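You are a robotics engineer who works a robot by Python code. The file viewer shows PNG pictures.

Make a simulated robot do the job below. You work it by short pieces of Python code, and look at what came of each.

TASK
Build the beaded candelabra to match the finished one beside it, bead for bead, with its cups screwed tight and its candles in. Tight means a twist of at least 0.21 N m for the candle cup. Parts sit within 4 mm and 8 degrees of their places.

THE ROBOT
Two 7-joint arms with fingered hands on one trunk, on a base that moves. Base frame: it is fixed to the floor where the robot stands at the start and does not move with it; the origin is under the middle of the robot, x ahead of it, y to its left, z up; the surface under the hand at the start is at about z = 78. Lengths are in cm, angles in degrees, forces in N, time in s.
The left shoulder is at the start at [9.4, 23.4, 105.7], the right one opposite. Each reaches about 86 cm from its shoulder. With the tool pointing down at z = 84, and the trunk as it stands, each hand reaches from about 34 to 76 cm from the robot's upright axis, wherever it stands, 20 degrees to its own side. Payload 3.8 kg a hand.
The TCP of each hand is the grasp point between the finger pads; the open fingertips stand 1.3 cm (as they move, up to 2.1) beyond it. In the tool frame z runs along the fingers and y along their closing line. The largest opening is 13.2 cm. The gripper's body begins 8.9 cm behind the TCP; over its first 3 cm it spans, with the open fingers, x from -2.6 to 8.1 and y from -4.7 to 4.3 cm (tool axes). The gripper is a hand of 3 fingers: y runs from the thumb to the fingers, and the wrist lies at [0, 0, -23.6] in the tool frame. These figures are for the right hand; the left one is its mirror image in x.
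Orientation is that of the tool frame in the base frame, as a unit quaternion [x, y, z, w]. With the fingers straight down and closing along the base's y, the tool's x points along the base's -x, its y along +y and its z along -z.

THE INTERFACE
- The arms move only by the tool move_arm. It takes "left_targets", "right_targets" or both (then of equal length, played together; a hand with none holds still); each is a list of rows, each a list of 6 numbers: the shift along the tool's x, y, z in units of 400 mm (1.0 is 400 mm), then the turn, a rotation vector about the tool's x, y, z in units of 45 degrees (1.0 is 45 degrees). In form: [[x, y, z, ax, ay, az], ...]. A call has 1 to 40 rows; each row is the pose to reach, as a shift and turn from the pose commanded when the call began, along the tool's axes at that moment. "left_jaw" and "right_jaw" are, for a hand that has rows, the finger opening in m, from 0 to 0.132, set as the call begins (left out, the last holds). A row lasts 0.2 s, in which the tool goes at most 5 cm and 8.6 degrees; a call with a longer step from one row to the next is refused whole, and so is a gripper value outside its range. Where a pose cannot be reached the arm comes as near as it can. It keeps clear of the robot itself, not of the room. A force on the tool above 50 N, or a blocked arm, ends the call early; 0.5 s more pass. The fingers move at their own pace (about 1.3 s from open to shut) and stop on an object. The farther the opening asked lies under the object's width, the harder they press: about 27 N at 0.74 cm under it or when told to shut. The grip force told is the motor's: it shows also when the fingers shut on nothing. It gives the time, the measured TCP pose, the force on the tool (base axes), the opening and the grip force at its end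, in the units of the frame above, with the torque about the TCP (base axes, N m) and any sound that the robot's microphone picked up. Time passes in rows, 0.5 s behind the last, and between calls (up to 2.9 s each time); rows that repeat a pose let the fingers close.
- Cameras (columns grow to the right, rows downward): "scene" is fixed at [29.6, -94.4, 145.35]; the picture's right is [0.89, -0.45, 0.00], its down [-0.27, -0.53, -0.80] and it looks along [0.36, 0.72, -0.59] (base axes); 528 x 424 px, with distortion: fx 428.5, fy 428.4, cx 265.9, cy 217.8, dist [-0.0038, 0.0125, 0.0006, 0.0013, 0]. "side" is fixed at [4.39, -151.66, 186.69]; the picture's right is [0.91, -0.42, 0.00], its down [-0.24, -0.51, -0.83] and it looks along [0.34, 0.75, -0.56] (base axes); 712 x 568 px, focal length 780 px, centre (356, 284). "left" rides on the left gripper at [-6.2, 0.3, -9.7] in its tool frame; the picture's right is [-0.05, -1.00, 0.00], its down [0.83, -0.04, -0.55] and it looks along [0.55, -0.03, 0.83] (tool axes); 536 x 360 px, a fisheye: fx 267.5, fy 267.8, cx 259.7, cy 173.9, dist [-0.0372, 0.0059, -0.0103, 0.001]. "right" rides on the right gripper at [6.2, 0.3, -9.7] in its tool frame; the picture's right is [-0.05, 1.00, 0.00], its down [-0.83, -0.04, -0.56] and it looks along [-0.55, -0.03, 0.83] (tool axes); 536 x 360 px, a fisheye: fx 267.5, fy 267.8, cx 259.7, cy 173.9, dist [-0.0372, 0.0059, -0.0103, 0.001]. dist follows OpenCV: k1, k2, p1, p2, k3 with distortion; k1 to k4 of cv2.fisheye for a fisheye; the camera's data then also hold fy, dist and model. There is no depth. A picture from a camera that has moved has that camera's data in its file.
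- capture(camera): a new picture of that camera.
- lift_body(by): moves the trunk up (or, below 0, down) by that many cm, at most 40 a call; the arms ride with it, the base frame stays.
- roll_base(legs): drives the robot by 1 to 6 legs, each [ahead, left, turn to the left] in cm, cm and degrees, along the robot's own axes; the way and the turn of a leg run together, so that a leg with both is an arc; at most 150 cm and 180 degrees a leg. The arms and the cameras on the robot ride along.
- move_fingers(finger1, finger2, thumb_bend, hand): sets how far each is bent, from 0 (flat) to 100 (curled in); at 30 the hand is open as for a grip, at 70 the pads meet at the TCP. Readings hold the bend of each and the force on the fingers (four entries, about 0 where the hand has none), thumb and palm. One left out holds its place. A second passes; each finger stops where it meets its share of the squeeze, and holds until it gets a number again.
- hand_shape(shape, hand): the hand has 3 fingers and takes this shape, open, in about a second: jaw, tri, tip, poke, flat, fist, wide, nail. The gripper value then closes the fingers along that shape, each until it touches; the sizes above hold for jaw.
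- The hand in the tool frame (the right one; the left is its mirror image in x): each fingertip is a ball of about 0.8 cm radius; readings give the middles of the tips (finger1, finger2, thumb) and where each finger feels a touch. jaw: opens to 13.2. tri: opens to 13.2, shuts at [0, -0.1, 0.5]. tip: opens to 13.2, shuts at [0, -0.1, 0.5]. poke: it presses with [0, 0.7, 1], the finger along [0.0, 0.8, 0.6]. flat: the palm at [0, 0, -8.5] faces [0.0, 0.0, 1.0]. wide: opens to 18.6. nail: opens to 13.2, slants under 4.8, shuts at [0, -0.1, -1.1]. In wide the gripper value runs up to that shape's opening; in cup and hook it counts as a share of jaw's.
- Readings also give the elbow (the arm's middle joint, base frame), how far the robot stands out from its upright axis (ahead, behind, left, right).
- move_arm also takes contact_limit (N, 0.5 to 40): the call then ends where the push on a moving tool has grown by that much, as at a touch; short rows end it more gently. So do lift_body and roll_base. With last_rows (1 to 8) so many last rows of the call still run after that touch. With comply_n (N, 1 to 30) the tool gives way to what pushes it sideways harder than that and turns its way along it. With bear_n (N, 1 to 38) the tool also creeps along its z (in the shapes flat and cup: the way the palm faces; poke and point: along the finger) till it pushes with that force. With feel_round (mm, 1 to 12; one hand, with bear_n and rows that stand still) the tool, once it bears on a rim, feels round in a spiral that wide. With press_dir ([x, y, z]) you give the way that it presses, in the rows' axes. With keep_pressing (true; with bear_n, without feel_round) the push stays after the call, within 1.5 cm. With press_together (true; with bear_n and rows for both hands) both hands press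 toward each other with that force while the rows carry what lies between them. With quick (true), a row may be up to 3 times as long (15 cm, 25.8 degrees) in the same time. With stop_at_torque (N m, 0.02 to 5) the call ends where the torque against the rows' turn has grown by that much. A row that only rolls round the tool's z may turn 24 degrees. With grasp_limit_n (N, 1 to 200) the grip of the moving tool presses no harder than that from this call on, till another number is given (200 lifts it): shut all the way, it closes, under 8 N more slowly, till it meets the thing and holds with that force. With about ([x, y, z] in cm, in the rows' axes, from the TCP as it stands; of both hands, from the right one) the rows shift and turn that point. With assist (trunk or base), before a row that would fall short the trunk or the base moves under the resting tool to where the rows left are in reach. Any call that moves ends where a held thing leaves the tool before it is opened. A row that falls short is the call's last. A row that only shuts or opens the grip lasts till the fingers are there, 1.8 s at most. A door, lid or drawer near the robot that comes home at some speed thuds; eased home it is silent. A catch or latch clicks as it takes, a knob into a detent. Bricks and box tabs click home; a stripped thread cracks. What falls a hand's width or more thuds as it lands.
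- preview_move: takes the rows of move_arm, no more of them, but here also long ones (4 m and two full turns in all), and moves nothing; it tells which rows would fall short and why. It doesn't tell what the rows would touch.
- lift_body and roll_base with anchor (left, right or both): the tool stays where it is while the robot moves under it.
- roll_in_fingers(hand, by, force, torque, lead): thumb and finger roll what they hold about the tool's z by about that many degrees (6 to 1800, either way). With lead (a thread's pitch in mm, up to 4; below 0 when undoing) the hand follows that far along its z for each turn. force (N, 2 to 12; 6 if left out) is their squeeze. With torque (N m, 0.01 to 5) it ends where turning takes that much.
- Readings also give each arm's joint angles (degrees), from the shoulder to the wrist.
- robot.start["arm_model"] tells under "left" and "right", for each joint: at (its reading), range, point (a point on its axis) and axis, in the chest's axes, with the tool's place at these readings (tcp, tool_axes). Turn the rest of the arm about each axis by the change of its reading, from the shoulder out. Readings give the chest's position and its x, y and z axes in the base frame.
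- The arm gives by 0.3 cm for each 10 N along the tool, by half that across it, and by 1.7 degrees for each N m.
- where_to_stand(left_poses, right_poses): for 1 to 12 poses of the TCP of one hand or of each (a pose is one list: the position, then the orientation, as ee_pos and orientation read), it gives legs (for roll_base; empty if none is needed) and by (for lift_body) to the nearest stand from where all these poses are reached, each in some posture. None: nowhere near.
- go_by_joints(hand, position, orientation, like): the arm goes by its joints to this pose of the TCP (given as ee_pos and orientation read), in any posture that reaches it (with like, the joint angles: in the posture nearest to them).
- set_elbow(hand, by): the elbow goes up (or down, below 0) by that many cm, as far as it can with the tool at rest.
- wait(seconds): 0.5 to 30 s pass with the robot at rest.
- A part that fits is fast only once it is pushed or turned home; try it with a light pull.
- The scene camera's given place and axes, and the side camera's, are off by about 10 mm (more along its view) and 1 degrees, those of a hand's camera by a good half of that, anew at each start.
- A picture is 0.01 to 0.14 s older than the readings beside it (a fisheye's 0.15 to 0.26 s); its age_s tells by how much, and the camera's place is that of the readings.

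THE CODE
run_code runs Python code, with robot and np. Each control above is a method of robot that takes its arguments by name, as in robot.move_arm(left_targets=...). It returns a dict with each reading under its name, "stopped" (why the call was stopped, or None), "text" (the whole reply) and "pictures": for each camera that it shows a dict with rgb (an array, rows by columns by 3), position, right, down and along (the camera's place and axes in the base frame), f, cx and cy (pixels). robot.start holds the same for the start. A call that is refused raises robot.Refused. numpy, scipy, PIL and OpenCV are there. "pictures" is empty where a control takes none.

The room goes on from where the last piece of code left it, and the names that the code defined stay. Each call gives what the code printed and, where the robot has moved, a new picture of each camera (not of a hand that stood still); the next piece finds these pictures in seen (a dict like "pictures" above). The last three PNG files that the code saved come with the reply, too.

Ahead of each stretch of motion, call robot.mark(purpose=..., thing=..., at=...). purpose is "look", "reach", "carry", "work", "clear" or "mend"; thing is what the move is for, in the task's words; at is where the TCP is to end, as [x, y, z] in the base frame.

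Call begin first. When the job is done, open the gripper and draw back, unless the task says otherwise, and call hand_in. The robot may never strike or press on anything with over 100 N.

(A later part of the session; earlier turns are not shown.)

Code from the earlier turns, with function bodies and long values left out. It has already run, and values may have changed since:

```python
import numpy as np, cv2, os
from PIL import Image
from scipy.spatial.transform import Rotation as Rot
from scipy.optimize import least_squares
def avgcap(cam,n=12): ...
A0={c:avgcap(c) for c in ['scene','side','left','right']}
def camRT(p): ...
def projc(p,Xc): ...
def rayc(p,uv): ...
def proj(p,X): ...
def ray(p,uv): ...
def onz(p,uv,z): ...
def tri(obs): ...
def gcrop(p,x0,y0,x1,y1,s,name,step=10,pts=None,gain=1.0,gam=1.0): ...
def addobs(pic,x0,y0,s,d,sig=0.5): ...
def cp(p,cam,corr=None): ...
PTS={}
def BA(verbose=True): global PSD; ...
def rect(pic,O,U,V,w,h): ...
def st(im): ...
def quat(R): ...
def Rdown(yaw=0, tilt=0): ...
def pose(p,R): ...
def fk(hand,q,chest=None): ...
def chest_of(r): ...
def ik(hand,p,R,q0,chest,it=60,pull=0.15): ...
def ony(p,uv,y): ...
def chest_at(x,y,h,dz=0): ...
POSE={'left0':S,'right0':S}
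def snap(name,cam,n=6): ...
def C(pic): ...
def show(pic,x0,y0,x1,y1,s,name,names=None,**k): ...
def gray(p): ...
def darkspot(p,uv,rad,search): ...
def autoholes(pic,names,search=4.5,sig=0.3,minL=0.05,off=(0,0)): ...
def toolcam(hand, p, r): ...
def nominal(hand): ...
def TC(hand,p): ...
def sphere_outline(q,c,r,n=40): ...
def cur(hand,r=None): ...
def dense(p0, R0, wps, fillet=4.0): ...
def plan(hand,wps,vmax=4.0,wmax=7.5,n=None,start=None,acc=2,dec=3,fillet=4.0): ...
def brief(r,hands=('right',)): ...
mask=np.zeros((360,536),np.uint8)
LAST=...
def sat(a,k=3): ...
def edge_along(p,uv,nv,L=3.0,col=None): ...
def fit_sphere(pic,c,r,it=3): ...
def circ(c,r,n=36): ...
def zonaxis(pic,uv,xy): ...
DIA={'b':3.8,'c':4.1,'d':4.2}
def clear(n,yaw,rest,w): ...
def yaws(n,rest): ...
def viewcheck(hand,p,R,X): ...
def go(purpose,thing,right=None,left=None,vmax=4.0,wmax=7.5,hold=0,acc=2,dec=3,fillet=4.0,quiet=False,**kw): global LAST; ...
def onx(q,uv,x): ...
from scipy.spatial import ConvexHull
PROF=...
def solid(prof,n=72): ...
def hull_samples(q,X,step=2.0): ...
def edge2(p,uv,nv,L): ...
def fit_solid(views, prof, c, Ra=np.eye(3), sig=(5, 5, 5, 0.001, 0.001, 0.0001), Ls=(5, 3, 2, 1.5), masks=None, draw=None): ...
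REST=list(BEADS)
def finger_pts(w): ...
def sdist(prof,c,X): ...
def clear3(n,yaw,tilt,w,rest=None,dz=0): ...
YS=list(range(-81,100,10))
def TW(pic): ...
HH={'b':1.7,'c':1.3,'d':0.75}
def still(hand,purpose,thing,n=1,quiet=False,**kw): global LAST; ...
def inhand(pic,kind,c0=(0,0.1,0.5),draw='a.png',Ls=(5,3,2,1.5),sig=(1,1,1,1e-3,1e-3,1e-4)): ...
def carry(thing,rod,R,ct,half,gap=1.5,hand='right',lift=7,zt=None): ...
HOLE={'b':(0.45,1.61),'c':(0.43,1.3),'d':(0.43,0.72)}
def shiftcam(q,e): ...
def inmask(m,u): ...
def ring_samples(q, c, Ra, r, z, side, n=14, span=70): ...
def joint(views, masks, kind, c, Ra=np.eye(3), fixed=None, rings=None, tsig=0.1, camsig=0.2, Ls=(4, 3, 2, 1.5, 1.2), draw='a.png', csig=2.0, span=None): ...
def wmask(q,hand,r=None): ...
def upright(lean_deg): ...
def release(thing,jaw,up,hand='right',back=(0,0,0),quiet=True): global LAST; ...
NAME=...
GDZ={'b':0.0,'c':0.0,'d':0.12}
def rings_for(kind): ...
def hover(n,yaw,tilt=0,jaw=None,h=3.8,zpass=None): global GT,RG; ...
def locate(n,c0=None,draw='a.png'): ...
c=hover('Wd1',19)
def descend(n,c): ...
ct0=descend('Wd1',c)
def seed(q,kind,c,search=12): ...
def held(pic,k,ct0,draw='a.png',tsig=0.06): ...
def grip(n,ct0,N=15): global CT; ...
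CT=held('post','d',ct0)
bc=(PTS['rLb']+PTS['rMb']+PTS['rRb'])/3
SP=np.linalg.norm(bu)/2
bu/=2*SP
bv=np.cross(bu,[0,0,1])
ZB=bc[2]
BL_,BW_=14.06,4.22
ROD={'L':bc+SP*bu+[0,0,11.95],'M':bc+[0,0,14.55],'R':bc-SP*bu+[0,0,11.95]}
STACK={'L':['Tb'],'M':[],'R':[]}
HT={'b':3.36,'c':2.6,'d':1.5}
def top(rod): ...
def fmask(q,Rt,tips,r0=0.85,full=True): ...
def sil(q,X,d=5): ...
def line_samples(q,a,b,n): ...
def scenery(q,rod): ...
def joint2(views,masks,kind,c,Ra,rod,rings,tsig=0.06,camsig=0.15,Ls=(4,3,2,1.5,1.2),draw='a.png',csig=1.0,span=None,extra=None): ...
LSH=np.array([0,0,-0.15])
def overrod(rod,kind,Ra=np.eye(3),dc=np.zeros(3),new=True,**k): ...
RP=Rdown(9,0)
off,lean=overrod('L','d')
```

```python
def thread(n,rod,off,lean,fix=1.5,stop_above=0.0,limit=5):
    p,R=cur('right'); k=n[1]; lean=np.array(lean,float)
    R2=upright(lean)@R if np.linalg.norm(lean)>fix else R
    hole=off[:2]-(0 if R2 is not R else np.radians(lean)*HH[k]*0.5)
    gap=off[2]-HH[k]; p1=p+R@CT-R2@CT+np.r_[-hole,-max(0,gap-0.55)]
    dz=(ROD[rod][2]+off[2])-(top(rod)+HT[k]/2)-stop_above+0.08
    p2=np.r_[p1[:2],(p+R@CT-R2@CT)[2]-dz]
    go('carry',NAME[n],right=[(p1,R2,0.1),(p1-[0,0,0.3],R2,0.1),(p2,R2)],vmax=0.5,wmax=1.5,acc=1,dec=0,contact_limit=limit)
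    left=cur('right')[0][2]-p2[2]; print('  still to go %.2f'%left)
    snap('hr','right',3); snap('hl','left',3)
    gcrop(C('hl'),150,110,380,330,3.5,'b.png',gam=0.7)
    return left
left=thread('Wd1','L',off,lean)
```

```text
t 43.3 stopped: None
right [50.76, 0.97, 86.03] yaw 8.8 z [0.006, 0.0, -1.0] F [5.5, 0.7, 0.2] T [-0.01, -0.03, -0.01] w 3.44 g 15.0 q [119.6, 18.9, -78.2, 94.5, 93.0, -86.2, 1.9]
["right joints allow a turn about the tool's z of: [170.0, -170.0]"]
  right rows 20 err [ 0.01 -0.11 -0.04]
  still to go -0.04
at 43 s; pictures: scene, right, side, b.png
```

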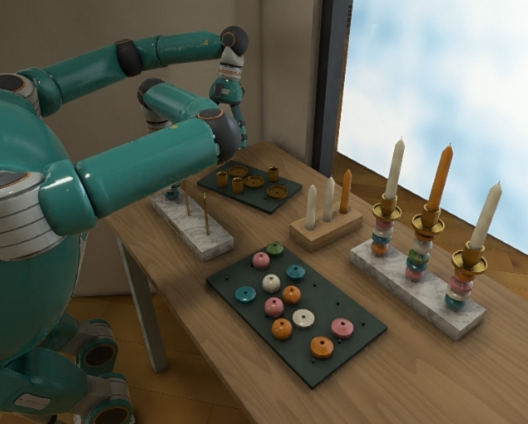

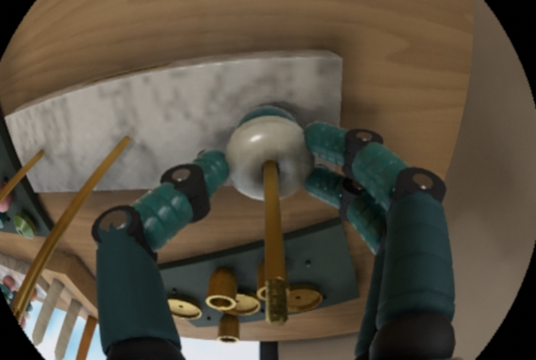

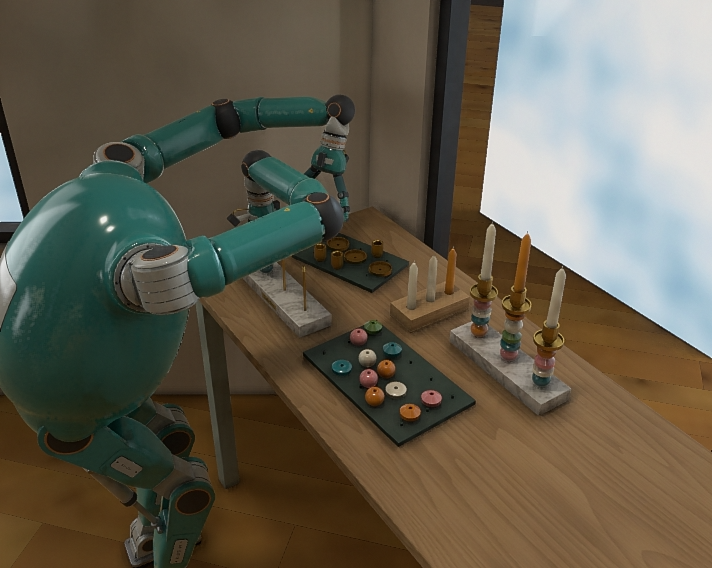

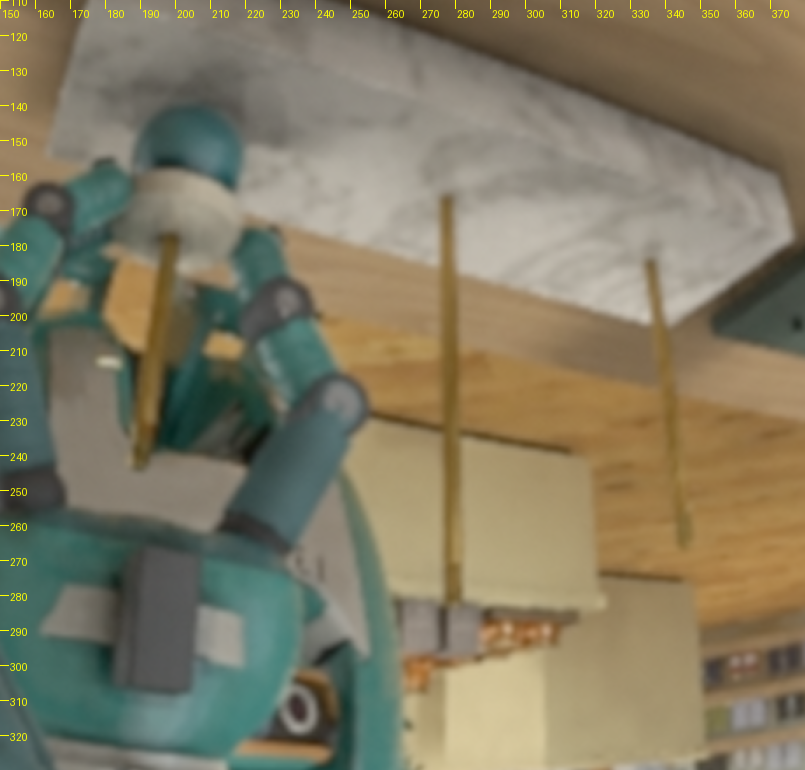

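```python
def basecheck():
    out=[]
    for cam,boxes in [('scene',[(196,236,236,264),(148,184,180,206)]),('side',[(294,308,334,338),(296,262,312,300)])]:
        p=avgcap(cam,4)
        for x0,y0,x1,y1 in boxes:
            a=gray(A0[cam])[y0:y1,x0:x1].astype(np.float32); b=gray(p)[y0:y1,x0:x1].astype(np.float32)
            try:
                cc,Wm=cv2.findTransformECC(a,b,np.eye(2,3,dtype=np.float32),cv2.MOTION_TRANSLATION,(3,50,1e-5),None,1); out.append((cam,round(cc,2),Wm[:,2].round(2).tolist()))
            except cv2.error: out.append((cam,None))
    print('  base shift px',[(o[0],o[1],[round(v,2) for v in o[2]]) if len(o)>2 else o for o in out])
def leave(n,rod,jaw,back=(0,0,0)):
    release(NAME[n],jaw,max(3.0,ROD[rod][2]+2.4-cur('right')[0][2]),back=back); STACK[rod].append(n)
def bestyaw(n,tilt=0):
    w=DIA[n[1]]+1.0; ys=list(range(-71,90,5)); cl=[clear3(n,y,tilt,w) for y in ys]
    sc_=[min(c,1.2)-abs(y-9)/100 for y,c in zip(ys,cl)]; i=int(np.argmax(sc_)); print('  yaw',ys[i],'room',cl[i]); return ys[i]
leave('Wd1','L',0.051); basecheck()
c=hover('Pc',bestyaw('Pc'))
```

```text
t 46.6 stopped: None
right [50.74, 1.14, 95.75] yaw 8.8 z [0.004, -0.002, -1.0] F [-0.1, 0.7, 0.1] T [-0.01, -0.03, 0.01] w 5.06 g 0.0 q [127.0, 20.7, -69.9, 91.6, 101.1, -94.5, 0.2]
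["right joints allow a turn about the tool's z of: [200.0, -170.0]"]
  base shift px [('scene', 0.93, [-0.02, 0.47]), ('scene', None), ('side', 0.93, [-0.05, 0.23]), ('side', 0.96, [0.11, 0.07])]
  yaw 4 room 1.3
t 50.9 stopped: None
right [66.01, -54.35, 85.02] yaw 4.5 z [-0.004, 0.002, -1.0] F [0.6, -0.2, 0.5] T [-0.02, -0.01, 0.02] w 5.06 g 0.1 q [90.7, 87.1, -68.4, 88.5, 96.5, -82.9, -71.5]
["right joints allow a turn about the tool's z of: [240.0, -100.0]"]
  right rows 19 err [ 0.07 -0.05  0.15]
  fit: centre [ 0.14  0.37 -4.37] axis lean (deg, x y) [-0. -0.] cam shifts [[-0.0, -0.0, -0.0]] res 0.18
  seen - expected [0.22 0.2  0.08]
at 51 s; pictures: scene, right, side, a.png
```

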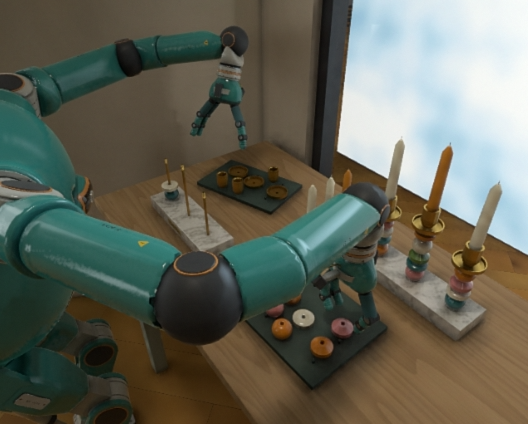

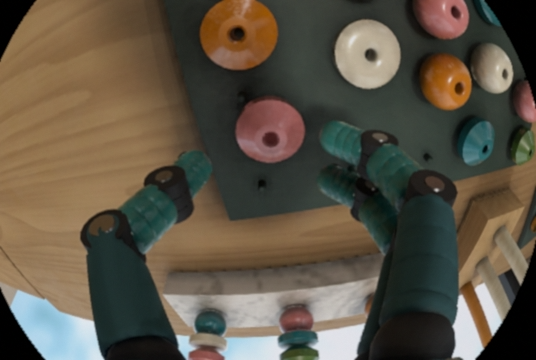

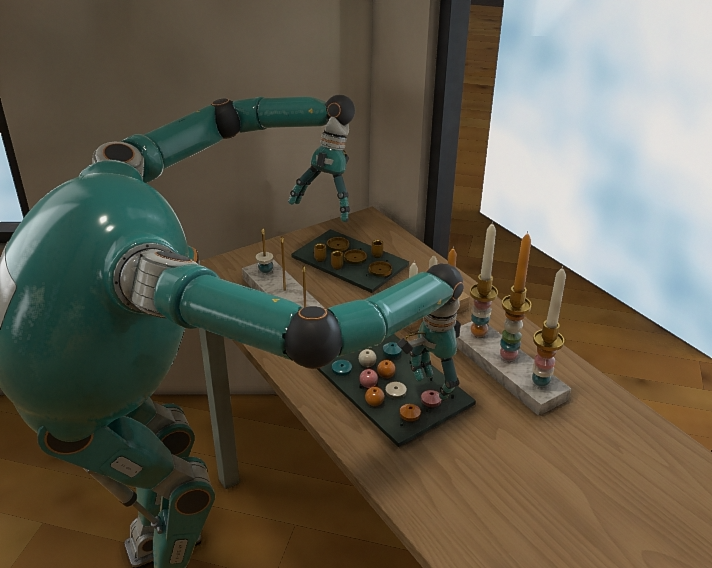

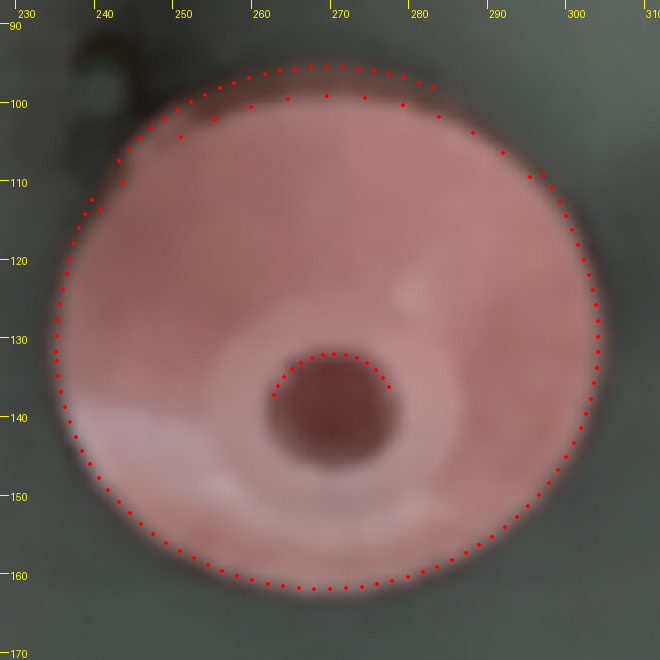

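```python
PROF['c']=np.array([(0.85,-1.3),(2.05,-0.37),(2.05,0.37),(0.85,1.3)]); HOLE['c']=(0.45,1.3)
def pick(n,c):
    ct0=descend(n,c); want=np.array([0,0.13,0.5+GDZ[n[1]]])
    if np.any(np.abs(ct0-want)>[0.3,0.35,0.25]): raise RuntimeError('off centre')
    grip(n,ct0)
    if not(2.6<LAST['right_width']<4.0 and LAST['right_gripper_force']>8): raise RuntimeError('grip')
def bring(n,rod,yaw=9,gap=1.0):
    R=Rot.from_euler('z',yaw-np.degrees(np.arctan2(-RG[0,1],RG[1,1])),degrees=True).as_matrix()@RG
    carry(NAME[n],rod,R,CT,HH[n[1]],gap=gap); REST.remove(n)
    return overrod(rod,n[1])
pick('Pc',c); os.replace('a.png','c.png')
off,lean=bring('Pc','L')
```

```text
t 52.2 stopped: None
right [66.04, -54.19, 81.09] yaw 3.3 z [0.004, -0.004, -1.0] F [0.3, -0.2, -0.1] T [0.0, 0.0, -0.01] w 5.06 g 0.1 q [86.9, 85.1, -69.2, 88.2, 94.2, -78.2, -69.7]
["right joints allow a turn about the tool's z of: [240.0, -100.0]"]
  right rows 4 err [-0.12 -0.08 -0.06]
  fit: centre [-0.02  0.1  -0.45] axis lean (deg, x y) [-0. -0.] cam shifts [[0.0, 0.0, -0.0]] res 0.19
  before closing, tool frame [0.01 0.1  0.45]
t 53.5 stopped: None
right [66.04, -54.19, 81.13] yaw 3.3 z [0.004, -0.004, -1.0] F [0.4, -0.6, 0.0] T [0.01, -0.03, 0.01] w 3.32 g 7.0 q [87.0, 85.1, -69.1, 88.2, 94.2, -78.2, -69.7]
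["right joints allow a turn about the tool's z of: [240.0, -100.0]"]
  tips [[1.21, 2.6, 0.5], [-1.23, 2.34, 0.65], [0.0, -2.68, 0.43]] ff [0.0, 0.6, 0.0, 0.0, 0.5, 0.0]
  fit: centre [ 0.03  0.05 -0.4 ] axis lean (deg, x y) [-0.17 -0.47] cam shifts [[0.0, 0.0, -0.0]] res 0.10
  held, tool frame [-0.03  0.05  0.4 ]
Traceback (most recent call last):
  File "code46", line 12, in <module>
    pick('Pc',c); os.replace('a.png','c.png')
    ~~~~^^^^^^^^
  File "code46", line 7, in pick
    if not(2.6<LAST['right_width']<4.0 and LAST['right_gripper_force']>8): raise RuntimeError('grip')
                                                                           ^^^^^^^^^^^^^^^^^^^^^^^^^^
RuntimeError: grip
at 54 s; pictures: scene, right, side, a.png
```

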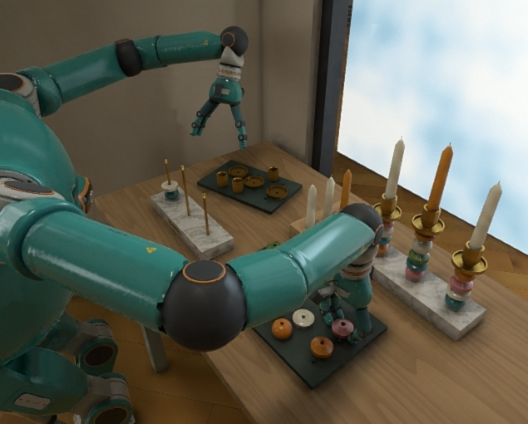

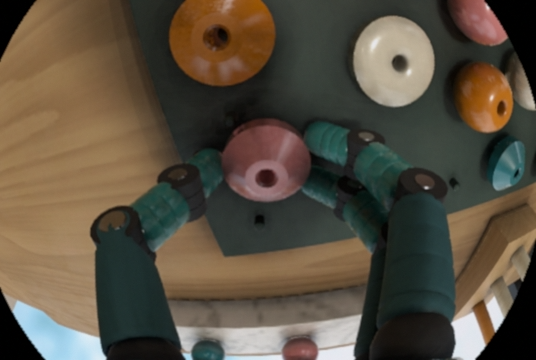

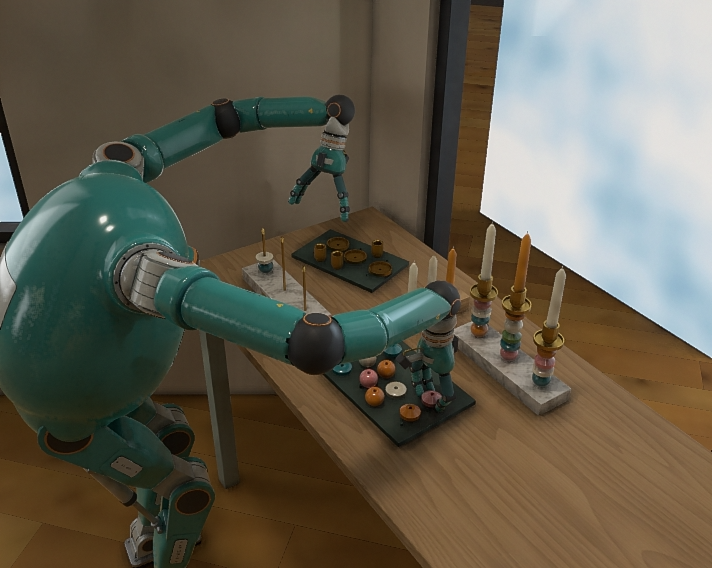

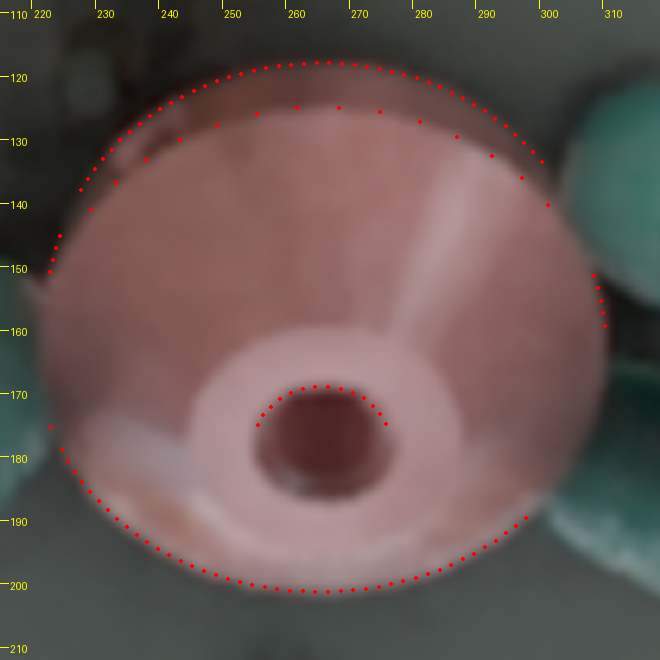

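```python
robot.mark(purpose='reach',thing=NAME['Pc'],at=list(map(float,cur('right')[0])))
LAST=robot.wait(seconds=0.5); brief(LAST); print(LAST['right_fingertips'],LAST['right_finger forces'],LAST['right_bend'])
snap('post','right'); CT=held('post','c',CT)
```

```text
t 54.0 stopped: None
right [66.03, -54.21, 81.1] yaw 3.3 z [0.004, -0.004, -1.0] F [-0.3, -0.2, 0.6] T [0.03, -0.02, -0.01] w 3.2 g 11.6 q [86.9, 85.1, -69.2, 88.2, 94.2, -78.2, -69.7]
[[1.12, 2.45, 0.55], [-1.21, 2.15, 0.5], [-0.03, -2.53, 0.35]] [4.7, 3.7, 0.0, 0.0, 8.4, 0.0] [60.0, 62.0, 60.0]
  fit: centre [ 0.    0.09 -0.38] axis lean (deg, x y) [-0.85 -0.3 ] cam shifts [[0.0, -0.0, -0.0]] res 0.10
  held, tool frame [-0.01  0.09  0.38]
at 54 s; pictures: scene, side, a.png
```

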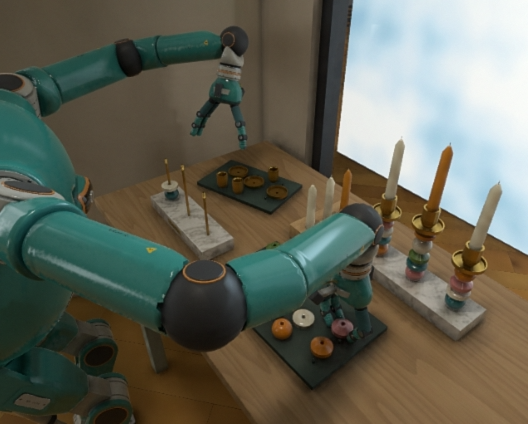

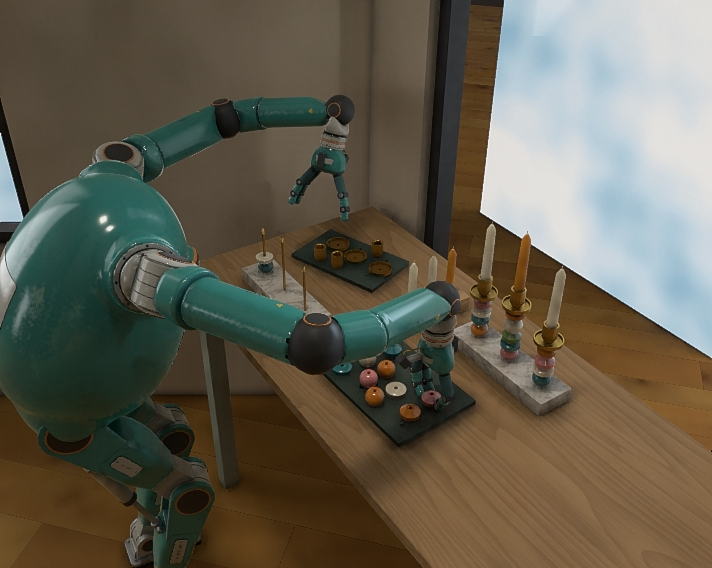

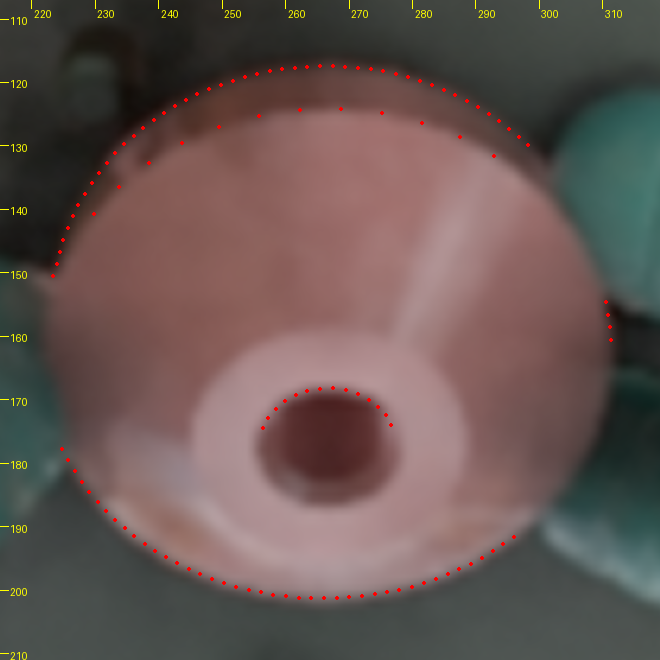

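```python
def grip(n,ct0,N=15):
    global CT,LAST
    still('right','reach',NAME[n],n=2,right_jaw=0.0,grasp_limit_n=N)
    if LAST['right_finger forces'][4]<5:
        LAST=robot.wait(seconds=0.5); print('  waited',LAST['right_finger forces'])
    snap('post','right'); CT=held('post',n[1],ct0)
off,lean=bring('Pc','L')
```

```text
t 58.5 stopped: None
right [50.27, 1.12, 96.19] yaw 9.4 z [0.002, 0.006, -1.0] F [-0.3, 0.1, -0.6] T [0.0, -0.04, -0.01] w 3.17 g 15.2 q [126.7, 21.0, -69.9, 92.4, 101.3, -94.1, 0.1]
["right joints allow a turn about the tool's z of: [200.0, -170.0]"]
  right rows 20 err [-0.34 -0.07  0.12]
  fit: from rod tip [-0.52 -0.19  2.63] lean [0.05 0.27] cams [[-0.17, -0.06, 0.15], [0.07, 0.11, -0.02]] res 0.15
at 59 s; pictures: scene, right, side, a.png
```

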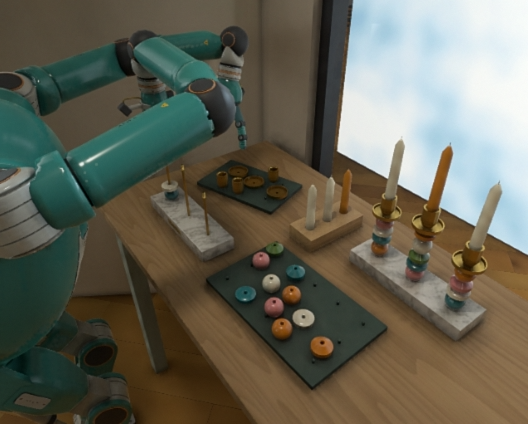

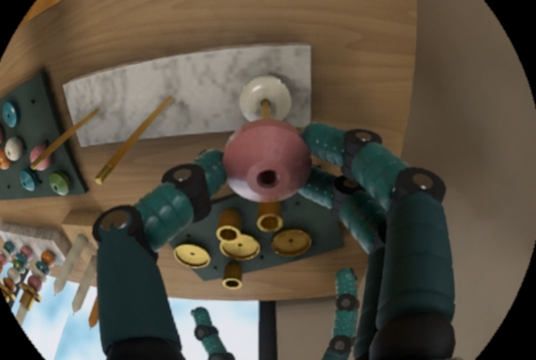

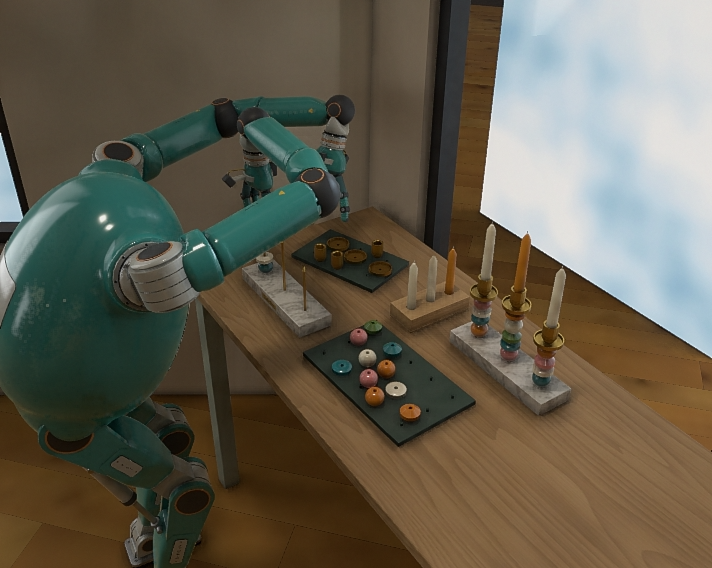

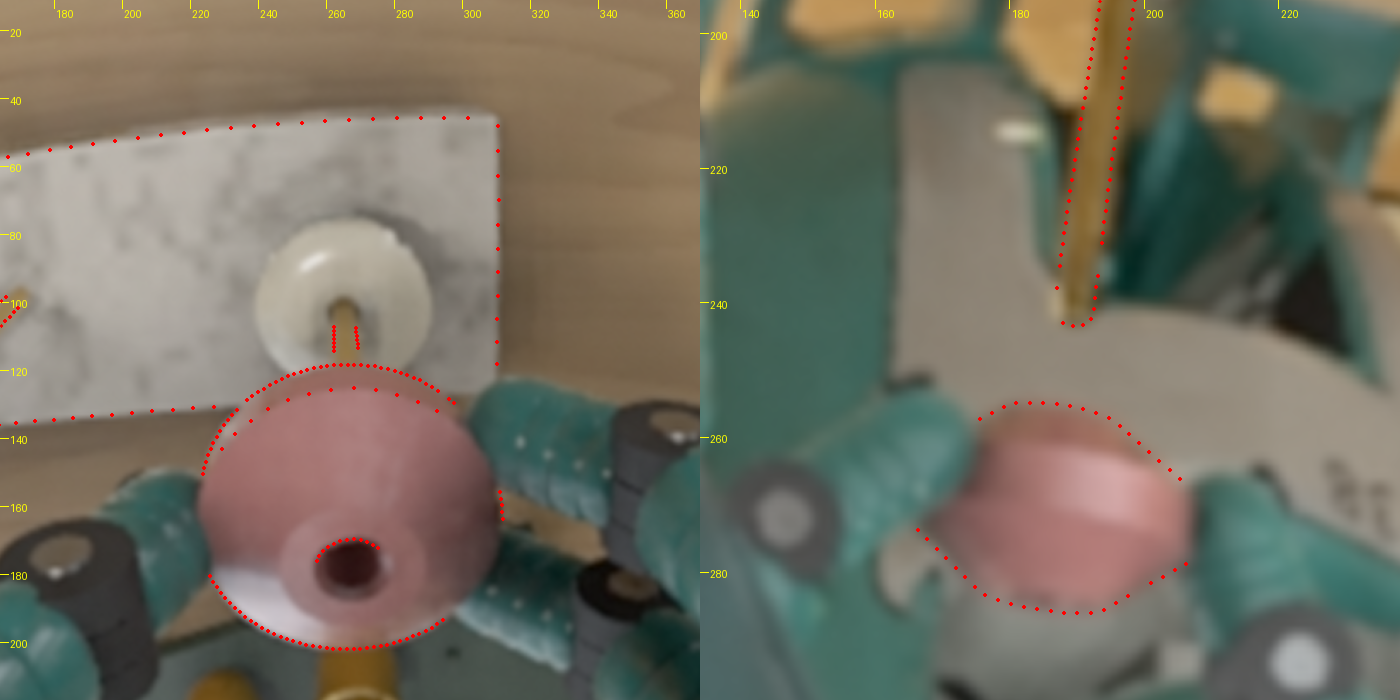

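```python
left=thread('Pc','L',off,lean)
if left<0.3:
    leave('Pc','L',0.048)
    print([clear3('Ob2',y,0,4.8) for y in YS]); print([clear3('Ob1',y,0,4.8) for y in YS])
```

```text
t 62.6 stopped: None
right [50.85, 1.46, 87.67] yaw 9.5 z [0.001, 0.006, -1.0] F [0.1, -2.6, 0.4] T [-0.06, 0.0, 0.01] w 3.17 g 15.0 q [120.4, 18.9, -76.4, 93.4, 94.1, -87.6, 0.3]
["right joints allow a turn about the tool's z of: [170.0, -170.0]"]
  right rows 18 err [ 0.06  0.15 -0.02]
  still to go -0.02
t 64.9 stopped: None
right [50.77, 1.33, 95.87] yaw 9.4 z [-0.002, -0.0, -1.0] F [0.0, 0.9, 0.7] T [-0.02, -0.01, 0.0] w 4.73 g 0.0 q [127.2, 20.3, -70.4, 90.6, 101.5, -94.1, -1.0]
["right joints allow a turn about the tool's z of: [200.0, -170.0]"]
[-0.2, -0.4, -0.4, -0.4, -0.8, -1.0, -0.8, -0.6, -0.9, -0.9, -0.6, -0.2, 0.4, 0.9, 0.6, 0.1, -0.2, -0.4, -0.4]
[-1.5, -1.5, -1.1, -0.6, 0.1, 0.3, -0.2, -0.7, -1.1, -1.2, -0.9, -0.9, -1.2, -1.1, -0.7, -1.1, -1.5, -1.5, -1.2]
at 65 s; pictures: scene, right, side, b.png
```

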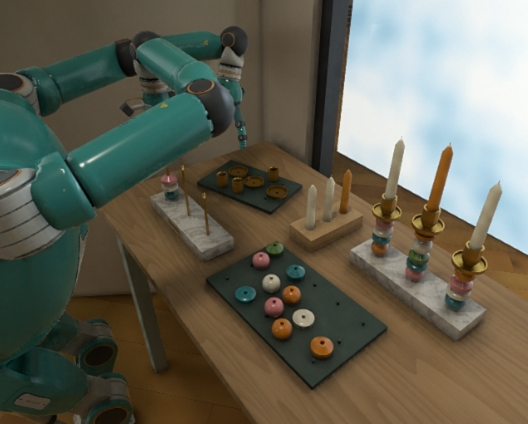

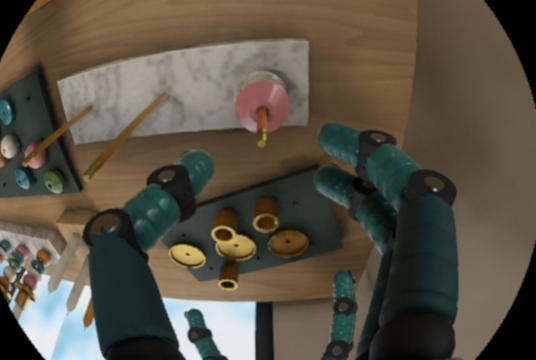

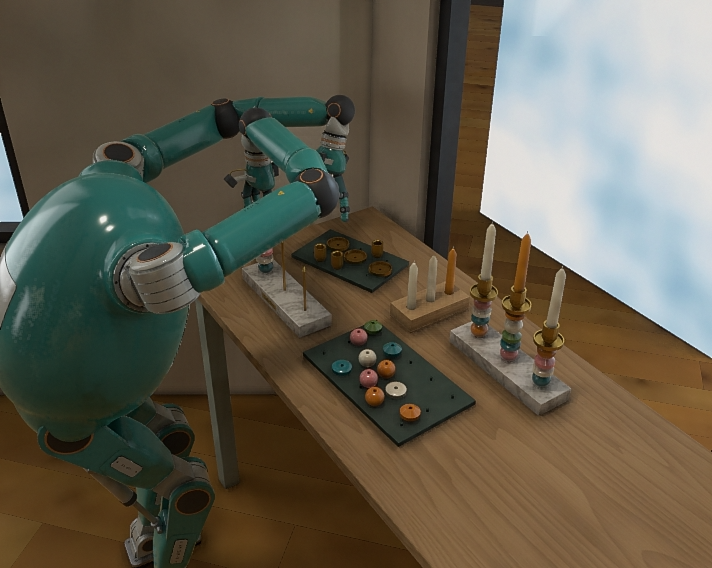

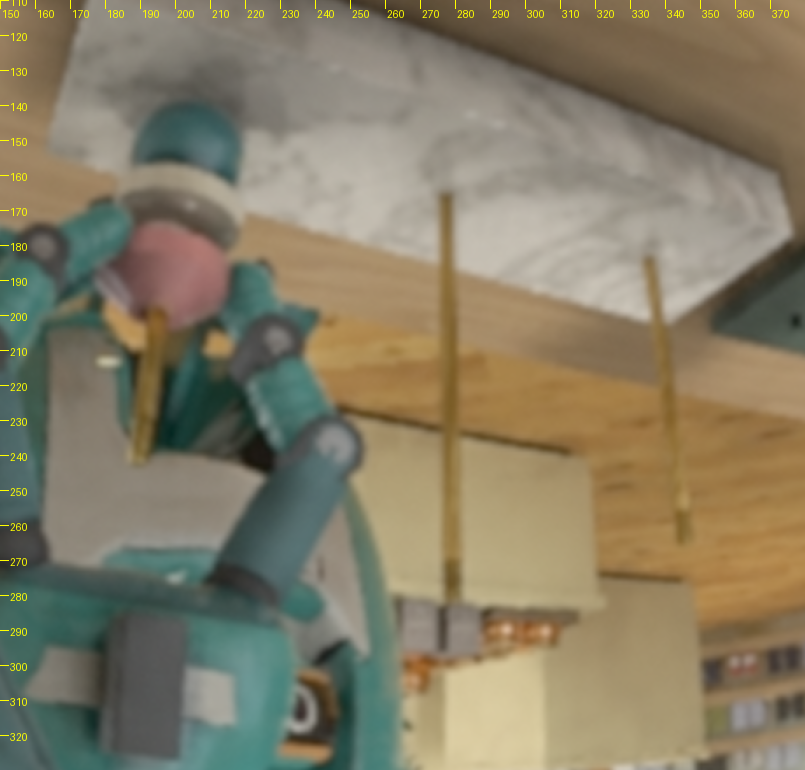

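```python
c=hover('Ob2',bestyaw('Ob2'))
```

```text
yaw 49 room 0.9
t 68.8 stopped: None
right [55.93, -49.36, 84.93] yaw 49.0 z [-0.003, 0.003, -1.0] F [0.8, 0.3, 0.0] T [0.01, 0.01, -0.03] w 4.73 g 0.1 q [79.9, 98.7, -59.6, 116.7, 96.2, -78.8, -99.6]
["right joints allow a turn about the tool's z of: [270.0, -70.0]"]
  right rows 17 err [ 0.05  0.09 -0.34]
  fit: centre [-0.14  0.19 -3.94] axis lean (deg, x y) [0. 0.] cam shifts [[-0.0, -0.0, -0.0]] res 0.19
  seen - expected [0.01 0.19 0.02]
at 69 s; pictures: scene, right, side, a.png
```

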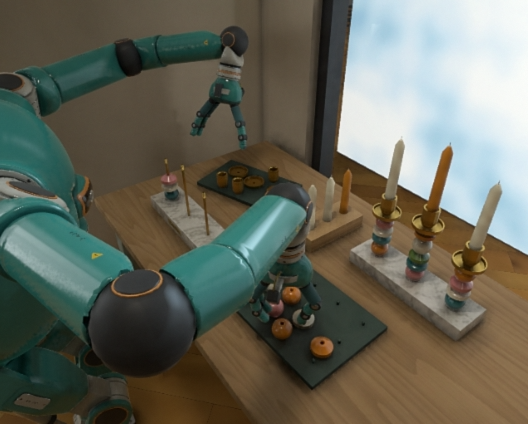

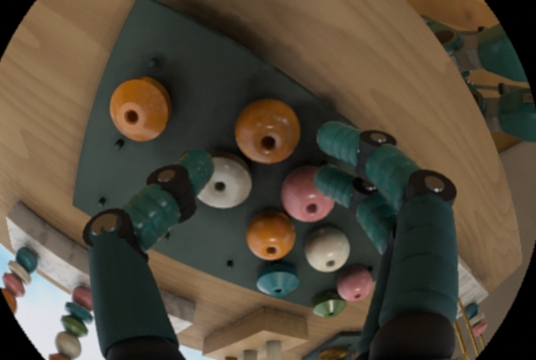

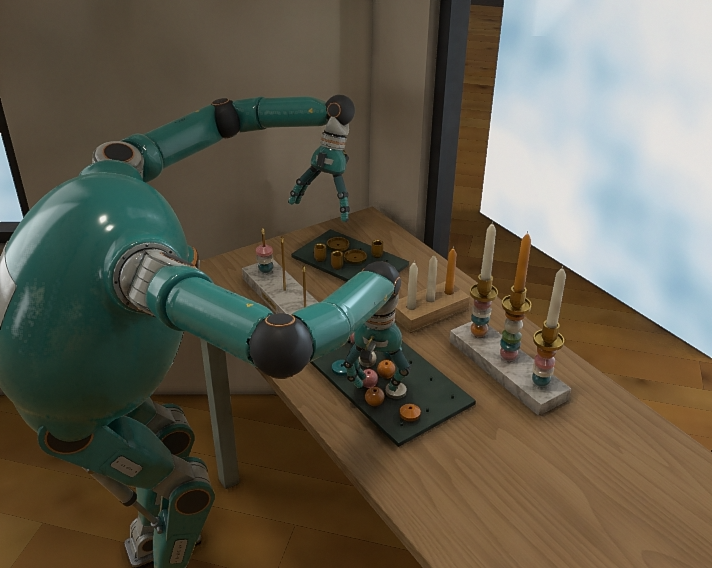

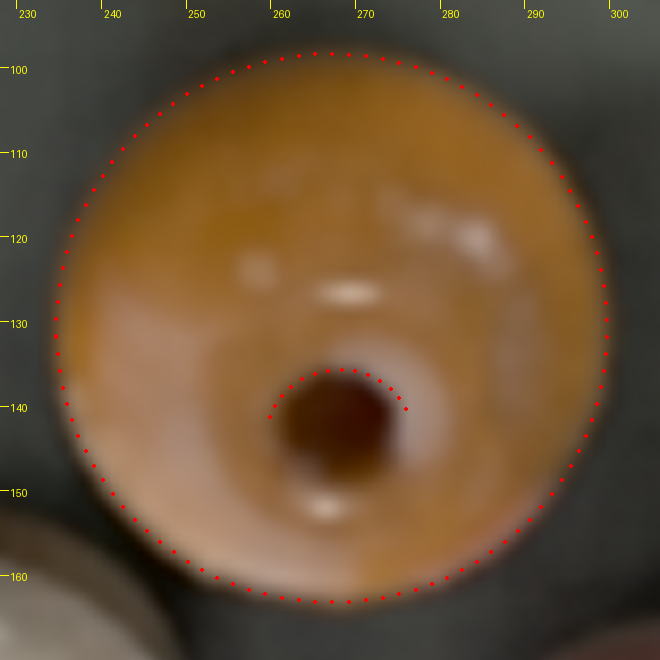

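```python
pick('Ob2',c); os.replace('a.png','c.png')
off,lean=bring('Ob2','L')
```

```text
t 69.8 stopped: None
right [55.98, -49.23, 81.56] yaw 49.0 z [0.002, -0.004, -1.0] F [0.1, -0.3, -0.4] T [0.04, -0.02, -0.04] w 4.73 g 0.1 q [76.5, 96.5, -61.3, 116.7, 91.8, -74.8, -98.1]
["right joints allow a turn about the tool's z of: [270.0, -70.0]"]
  right rows 4 err [0.09 0.03 0.07]
  fit: centre [-0.15  0.08 -0.64] axis lean (deg, x y) [0. 0.] cam shifts [[0.0, 0.0, 0.0]] res 0.20
  before closing, tool frame [0.03 0.17 0.64]
t 71.3 stopped: None
right [55.98, -49.26, 81.58] yaw 49.0 z [0.004, -0.005, -1.0] F [0.0, -0.7, 0.2] T [-0.04, -0.01, 0.0] w 3.02 g 11.0 q [76.5, 96.6, -61.3, 116.7, 91.9, -74.8, -98.1]
["right joints allow a turn about the tool's z of: [270.0, -70.0]"]
  tips [[1.26, 2.38, 0.44], [-1.25, 2.27, 0.56], [0.02, -2.28, 0.42]] ff [5.5, 5.3, 0.1, 0.1, 10.1, 0.1]
  fit: centre [-0.2   0.01 -0.32] axis lean (deg, x y) [ 0.25 -0.24] cam shifts [[0.0, 0.0, -0.0]] res 0.11
  held, tool frame [0.13 0.16 0.32]
t 75.4 stopped: None
right [50.78, 0.97, 96.7] yaw 9.2 z [0.005, 0.006, -1.0] F [-0.5, -0.5, -1.6] T [0.01, -0.01, -0.02] w 2.93 g 10.5 q [128.4, 21.6, -69.7, 91.7, 102.4, -94.5, -0.3]
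["right joints allow a turn about the tool's z of: [200.0, -170.0]"]
  right rows 18 err [ 0.03 -0.17  0.29]
  fit: from rod tip [-0.22 -0.19  3.  ] lean [-1.09 -1.1 ] cams [[-0.19, 0.01, -0.04], [0.06, 0.03, -0.05]] res 0.15
at 75 s; pictures: scene, right, side, c.png, a.png
```

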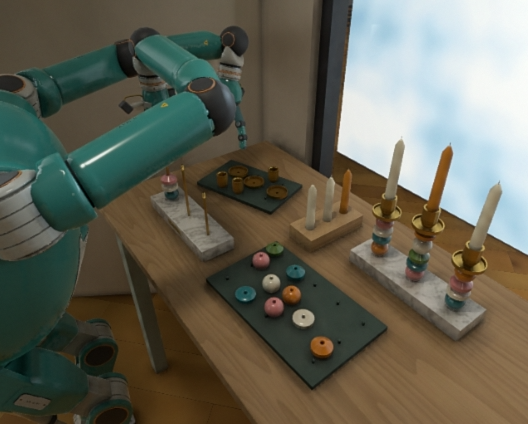

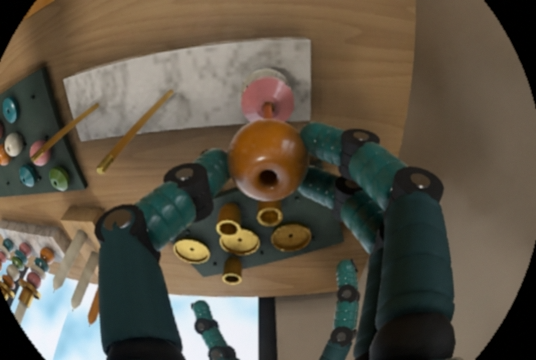

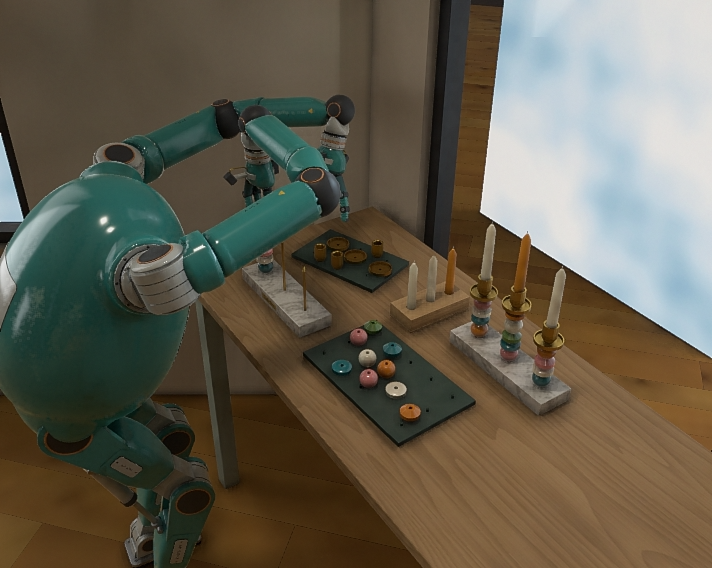

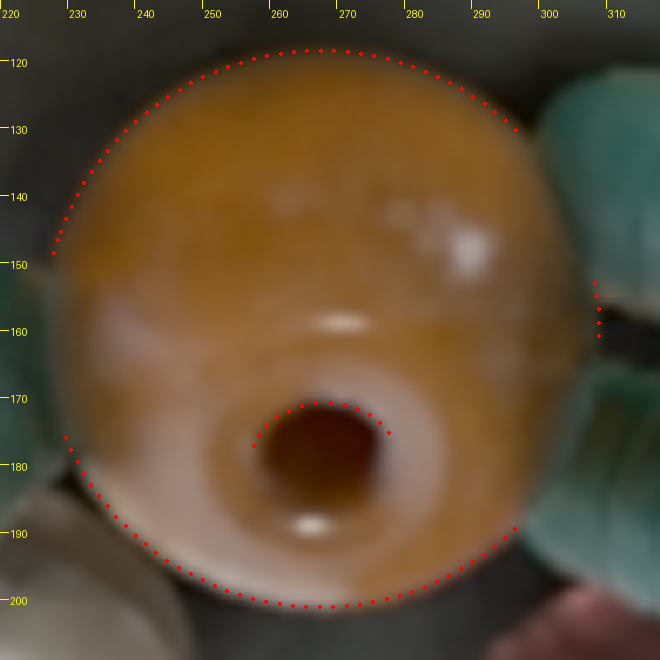

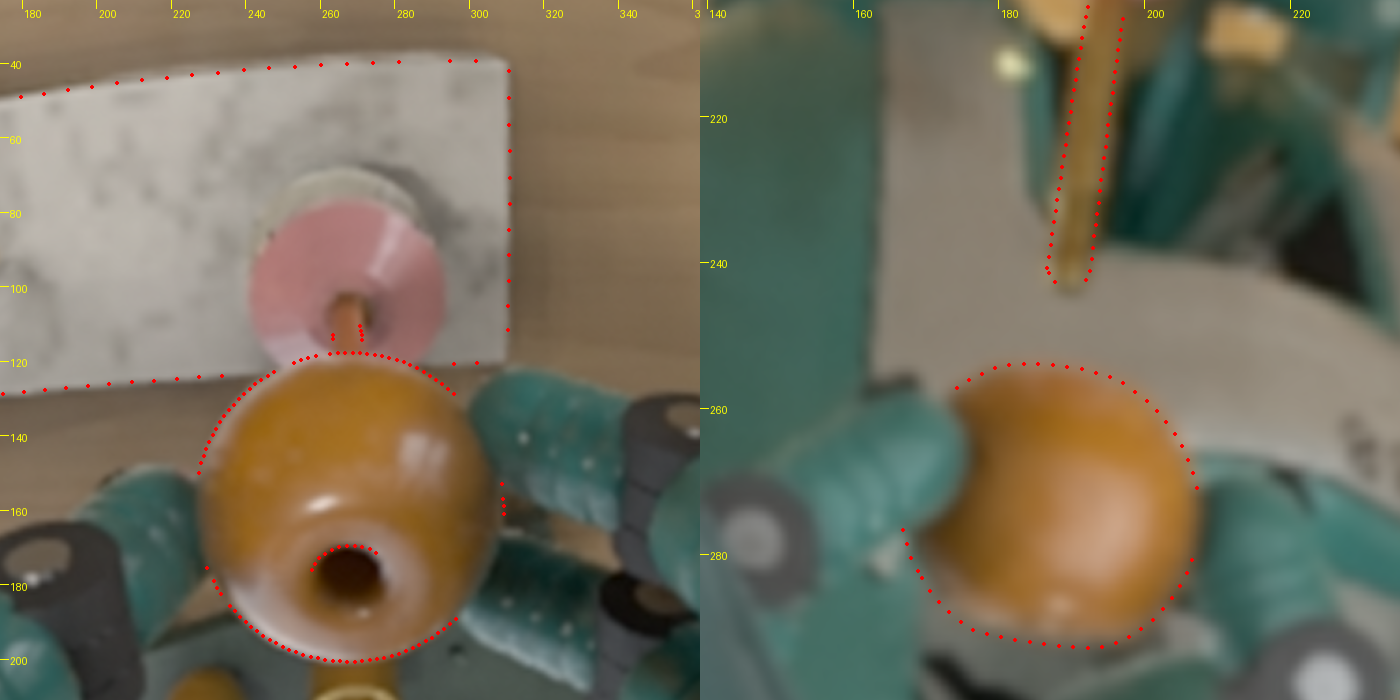

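```python
left=thread('Ob2','L',off+[0.04,0,0],lean*0.7,fix=1.0)
if left<0.35:
    leave('Ob2','L',0.048)
    print([clear3('Pb1',y,-25,4.8) for y in YS])
```

```text
t 78.5 stopped: None
right [50.96, 1.22, 90.76] yaw 8.6 z [-0.012, -0.005, -1.0] F [0.5, -0.4, -0.4] T [0.0, 0.0, -0.01] w 2.86 g 10.7 q [123.1, 19.5, -73.5, 92.1, 97.6, -91.1, 0.3]
["right joints allow a turn about the tool's z of: [210.0, -170.0]"]
  right rows 13 err [-0.    0.06 -0.05]
  still to go -0.05
t 80.6 stopped: None
right [50.96, 1.14, 95.77] yaw 8.6 z [-0.012, -0.003, -1.0] F [0.5, -0.1, 0.1] T [-0.01, -0.01, 0.0] w 4.69 g 0.1 q [127.5, 20.7, -70.3, 90.3, 102.1, -94.6, -0.7]
["right joints allow a turn about the tool's z of: [200.0, -170.0]"]
[-1.2, -1.1, -0.6, -0.4, -0.4, -0.3, -0.1, 0.3, 0.4, 0.5, 0.9, 1.5, 1.4, 1.3, 1.5, 1.0, 0.4, -0.1, -0.6]
at 81 s; pictures: scene, right, side, b.png
```

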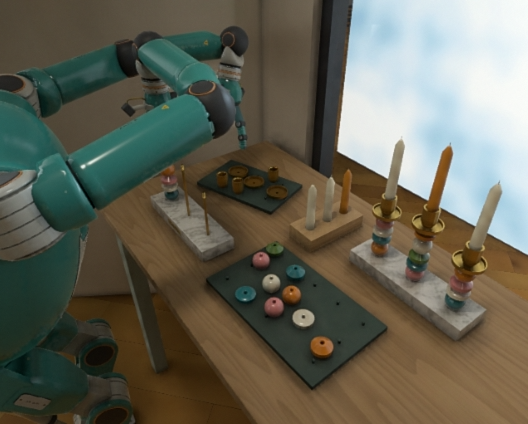

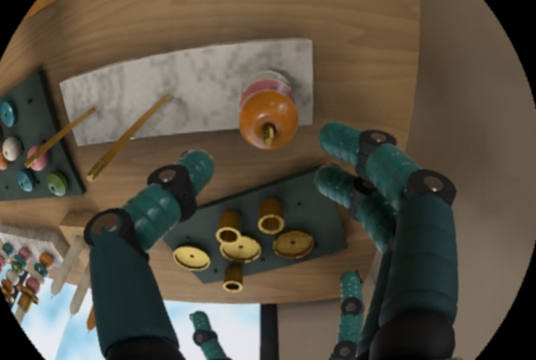

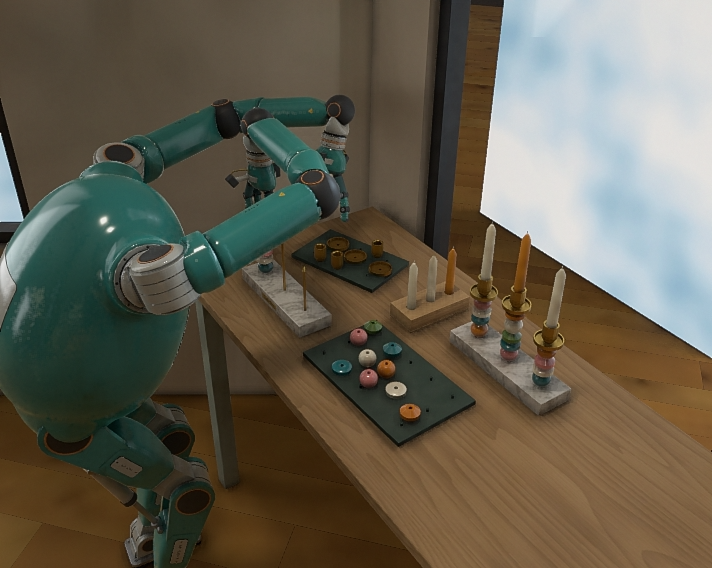

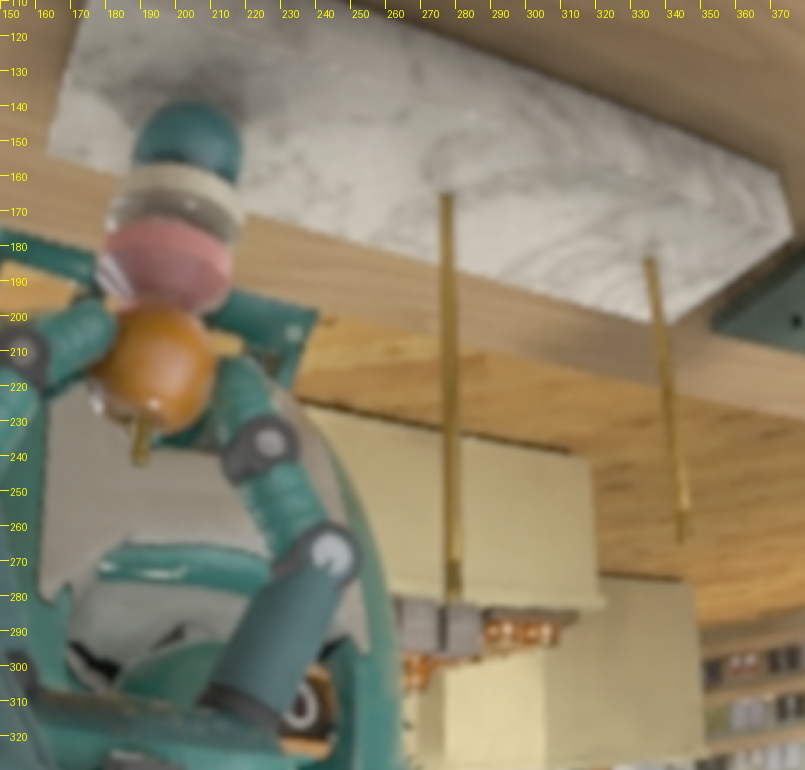

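```python
print(clear3('Pb1',29,-28,4.8))
c=hover('Pb1',29,-28,h=4.0)
```

```text
1.4
t 83.8 stopped: None
right [60.67, -30.9, 85.65] yaw 29.4 z [0.408, 0.226, -0.885] F [-0.2, 0.0, 0.4] T [-0.02, -0.02, 0.01] w 4.69 g 0.0 q [89.7, 85.6, -66.5, 134.1, 68.1, -61.5, -42.4]
["right joints allow a turn about the tool's z of: [220.0, -130.0]"]
  right rows 14 err [0.06 0.31 0.24]
  fit: centre [ 0.11  0.05 -4.69] axis lean (deg, x y) [-0. -0.] cam shifts [[-0.0, -0.0, 0.0]] res 0.20
  seen - expected [ 0.03  0.13 -0.01]
at 84 s; pictures: scene, right, side, a.png
```

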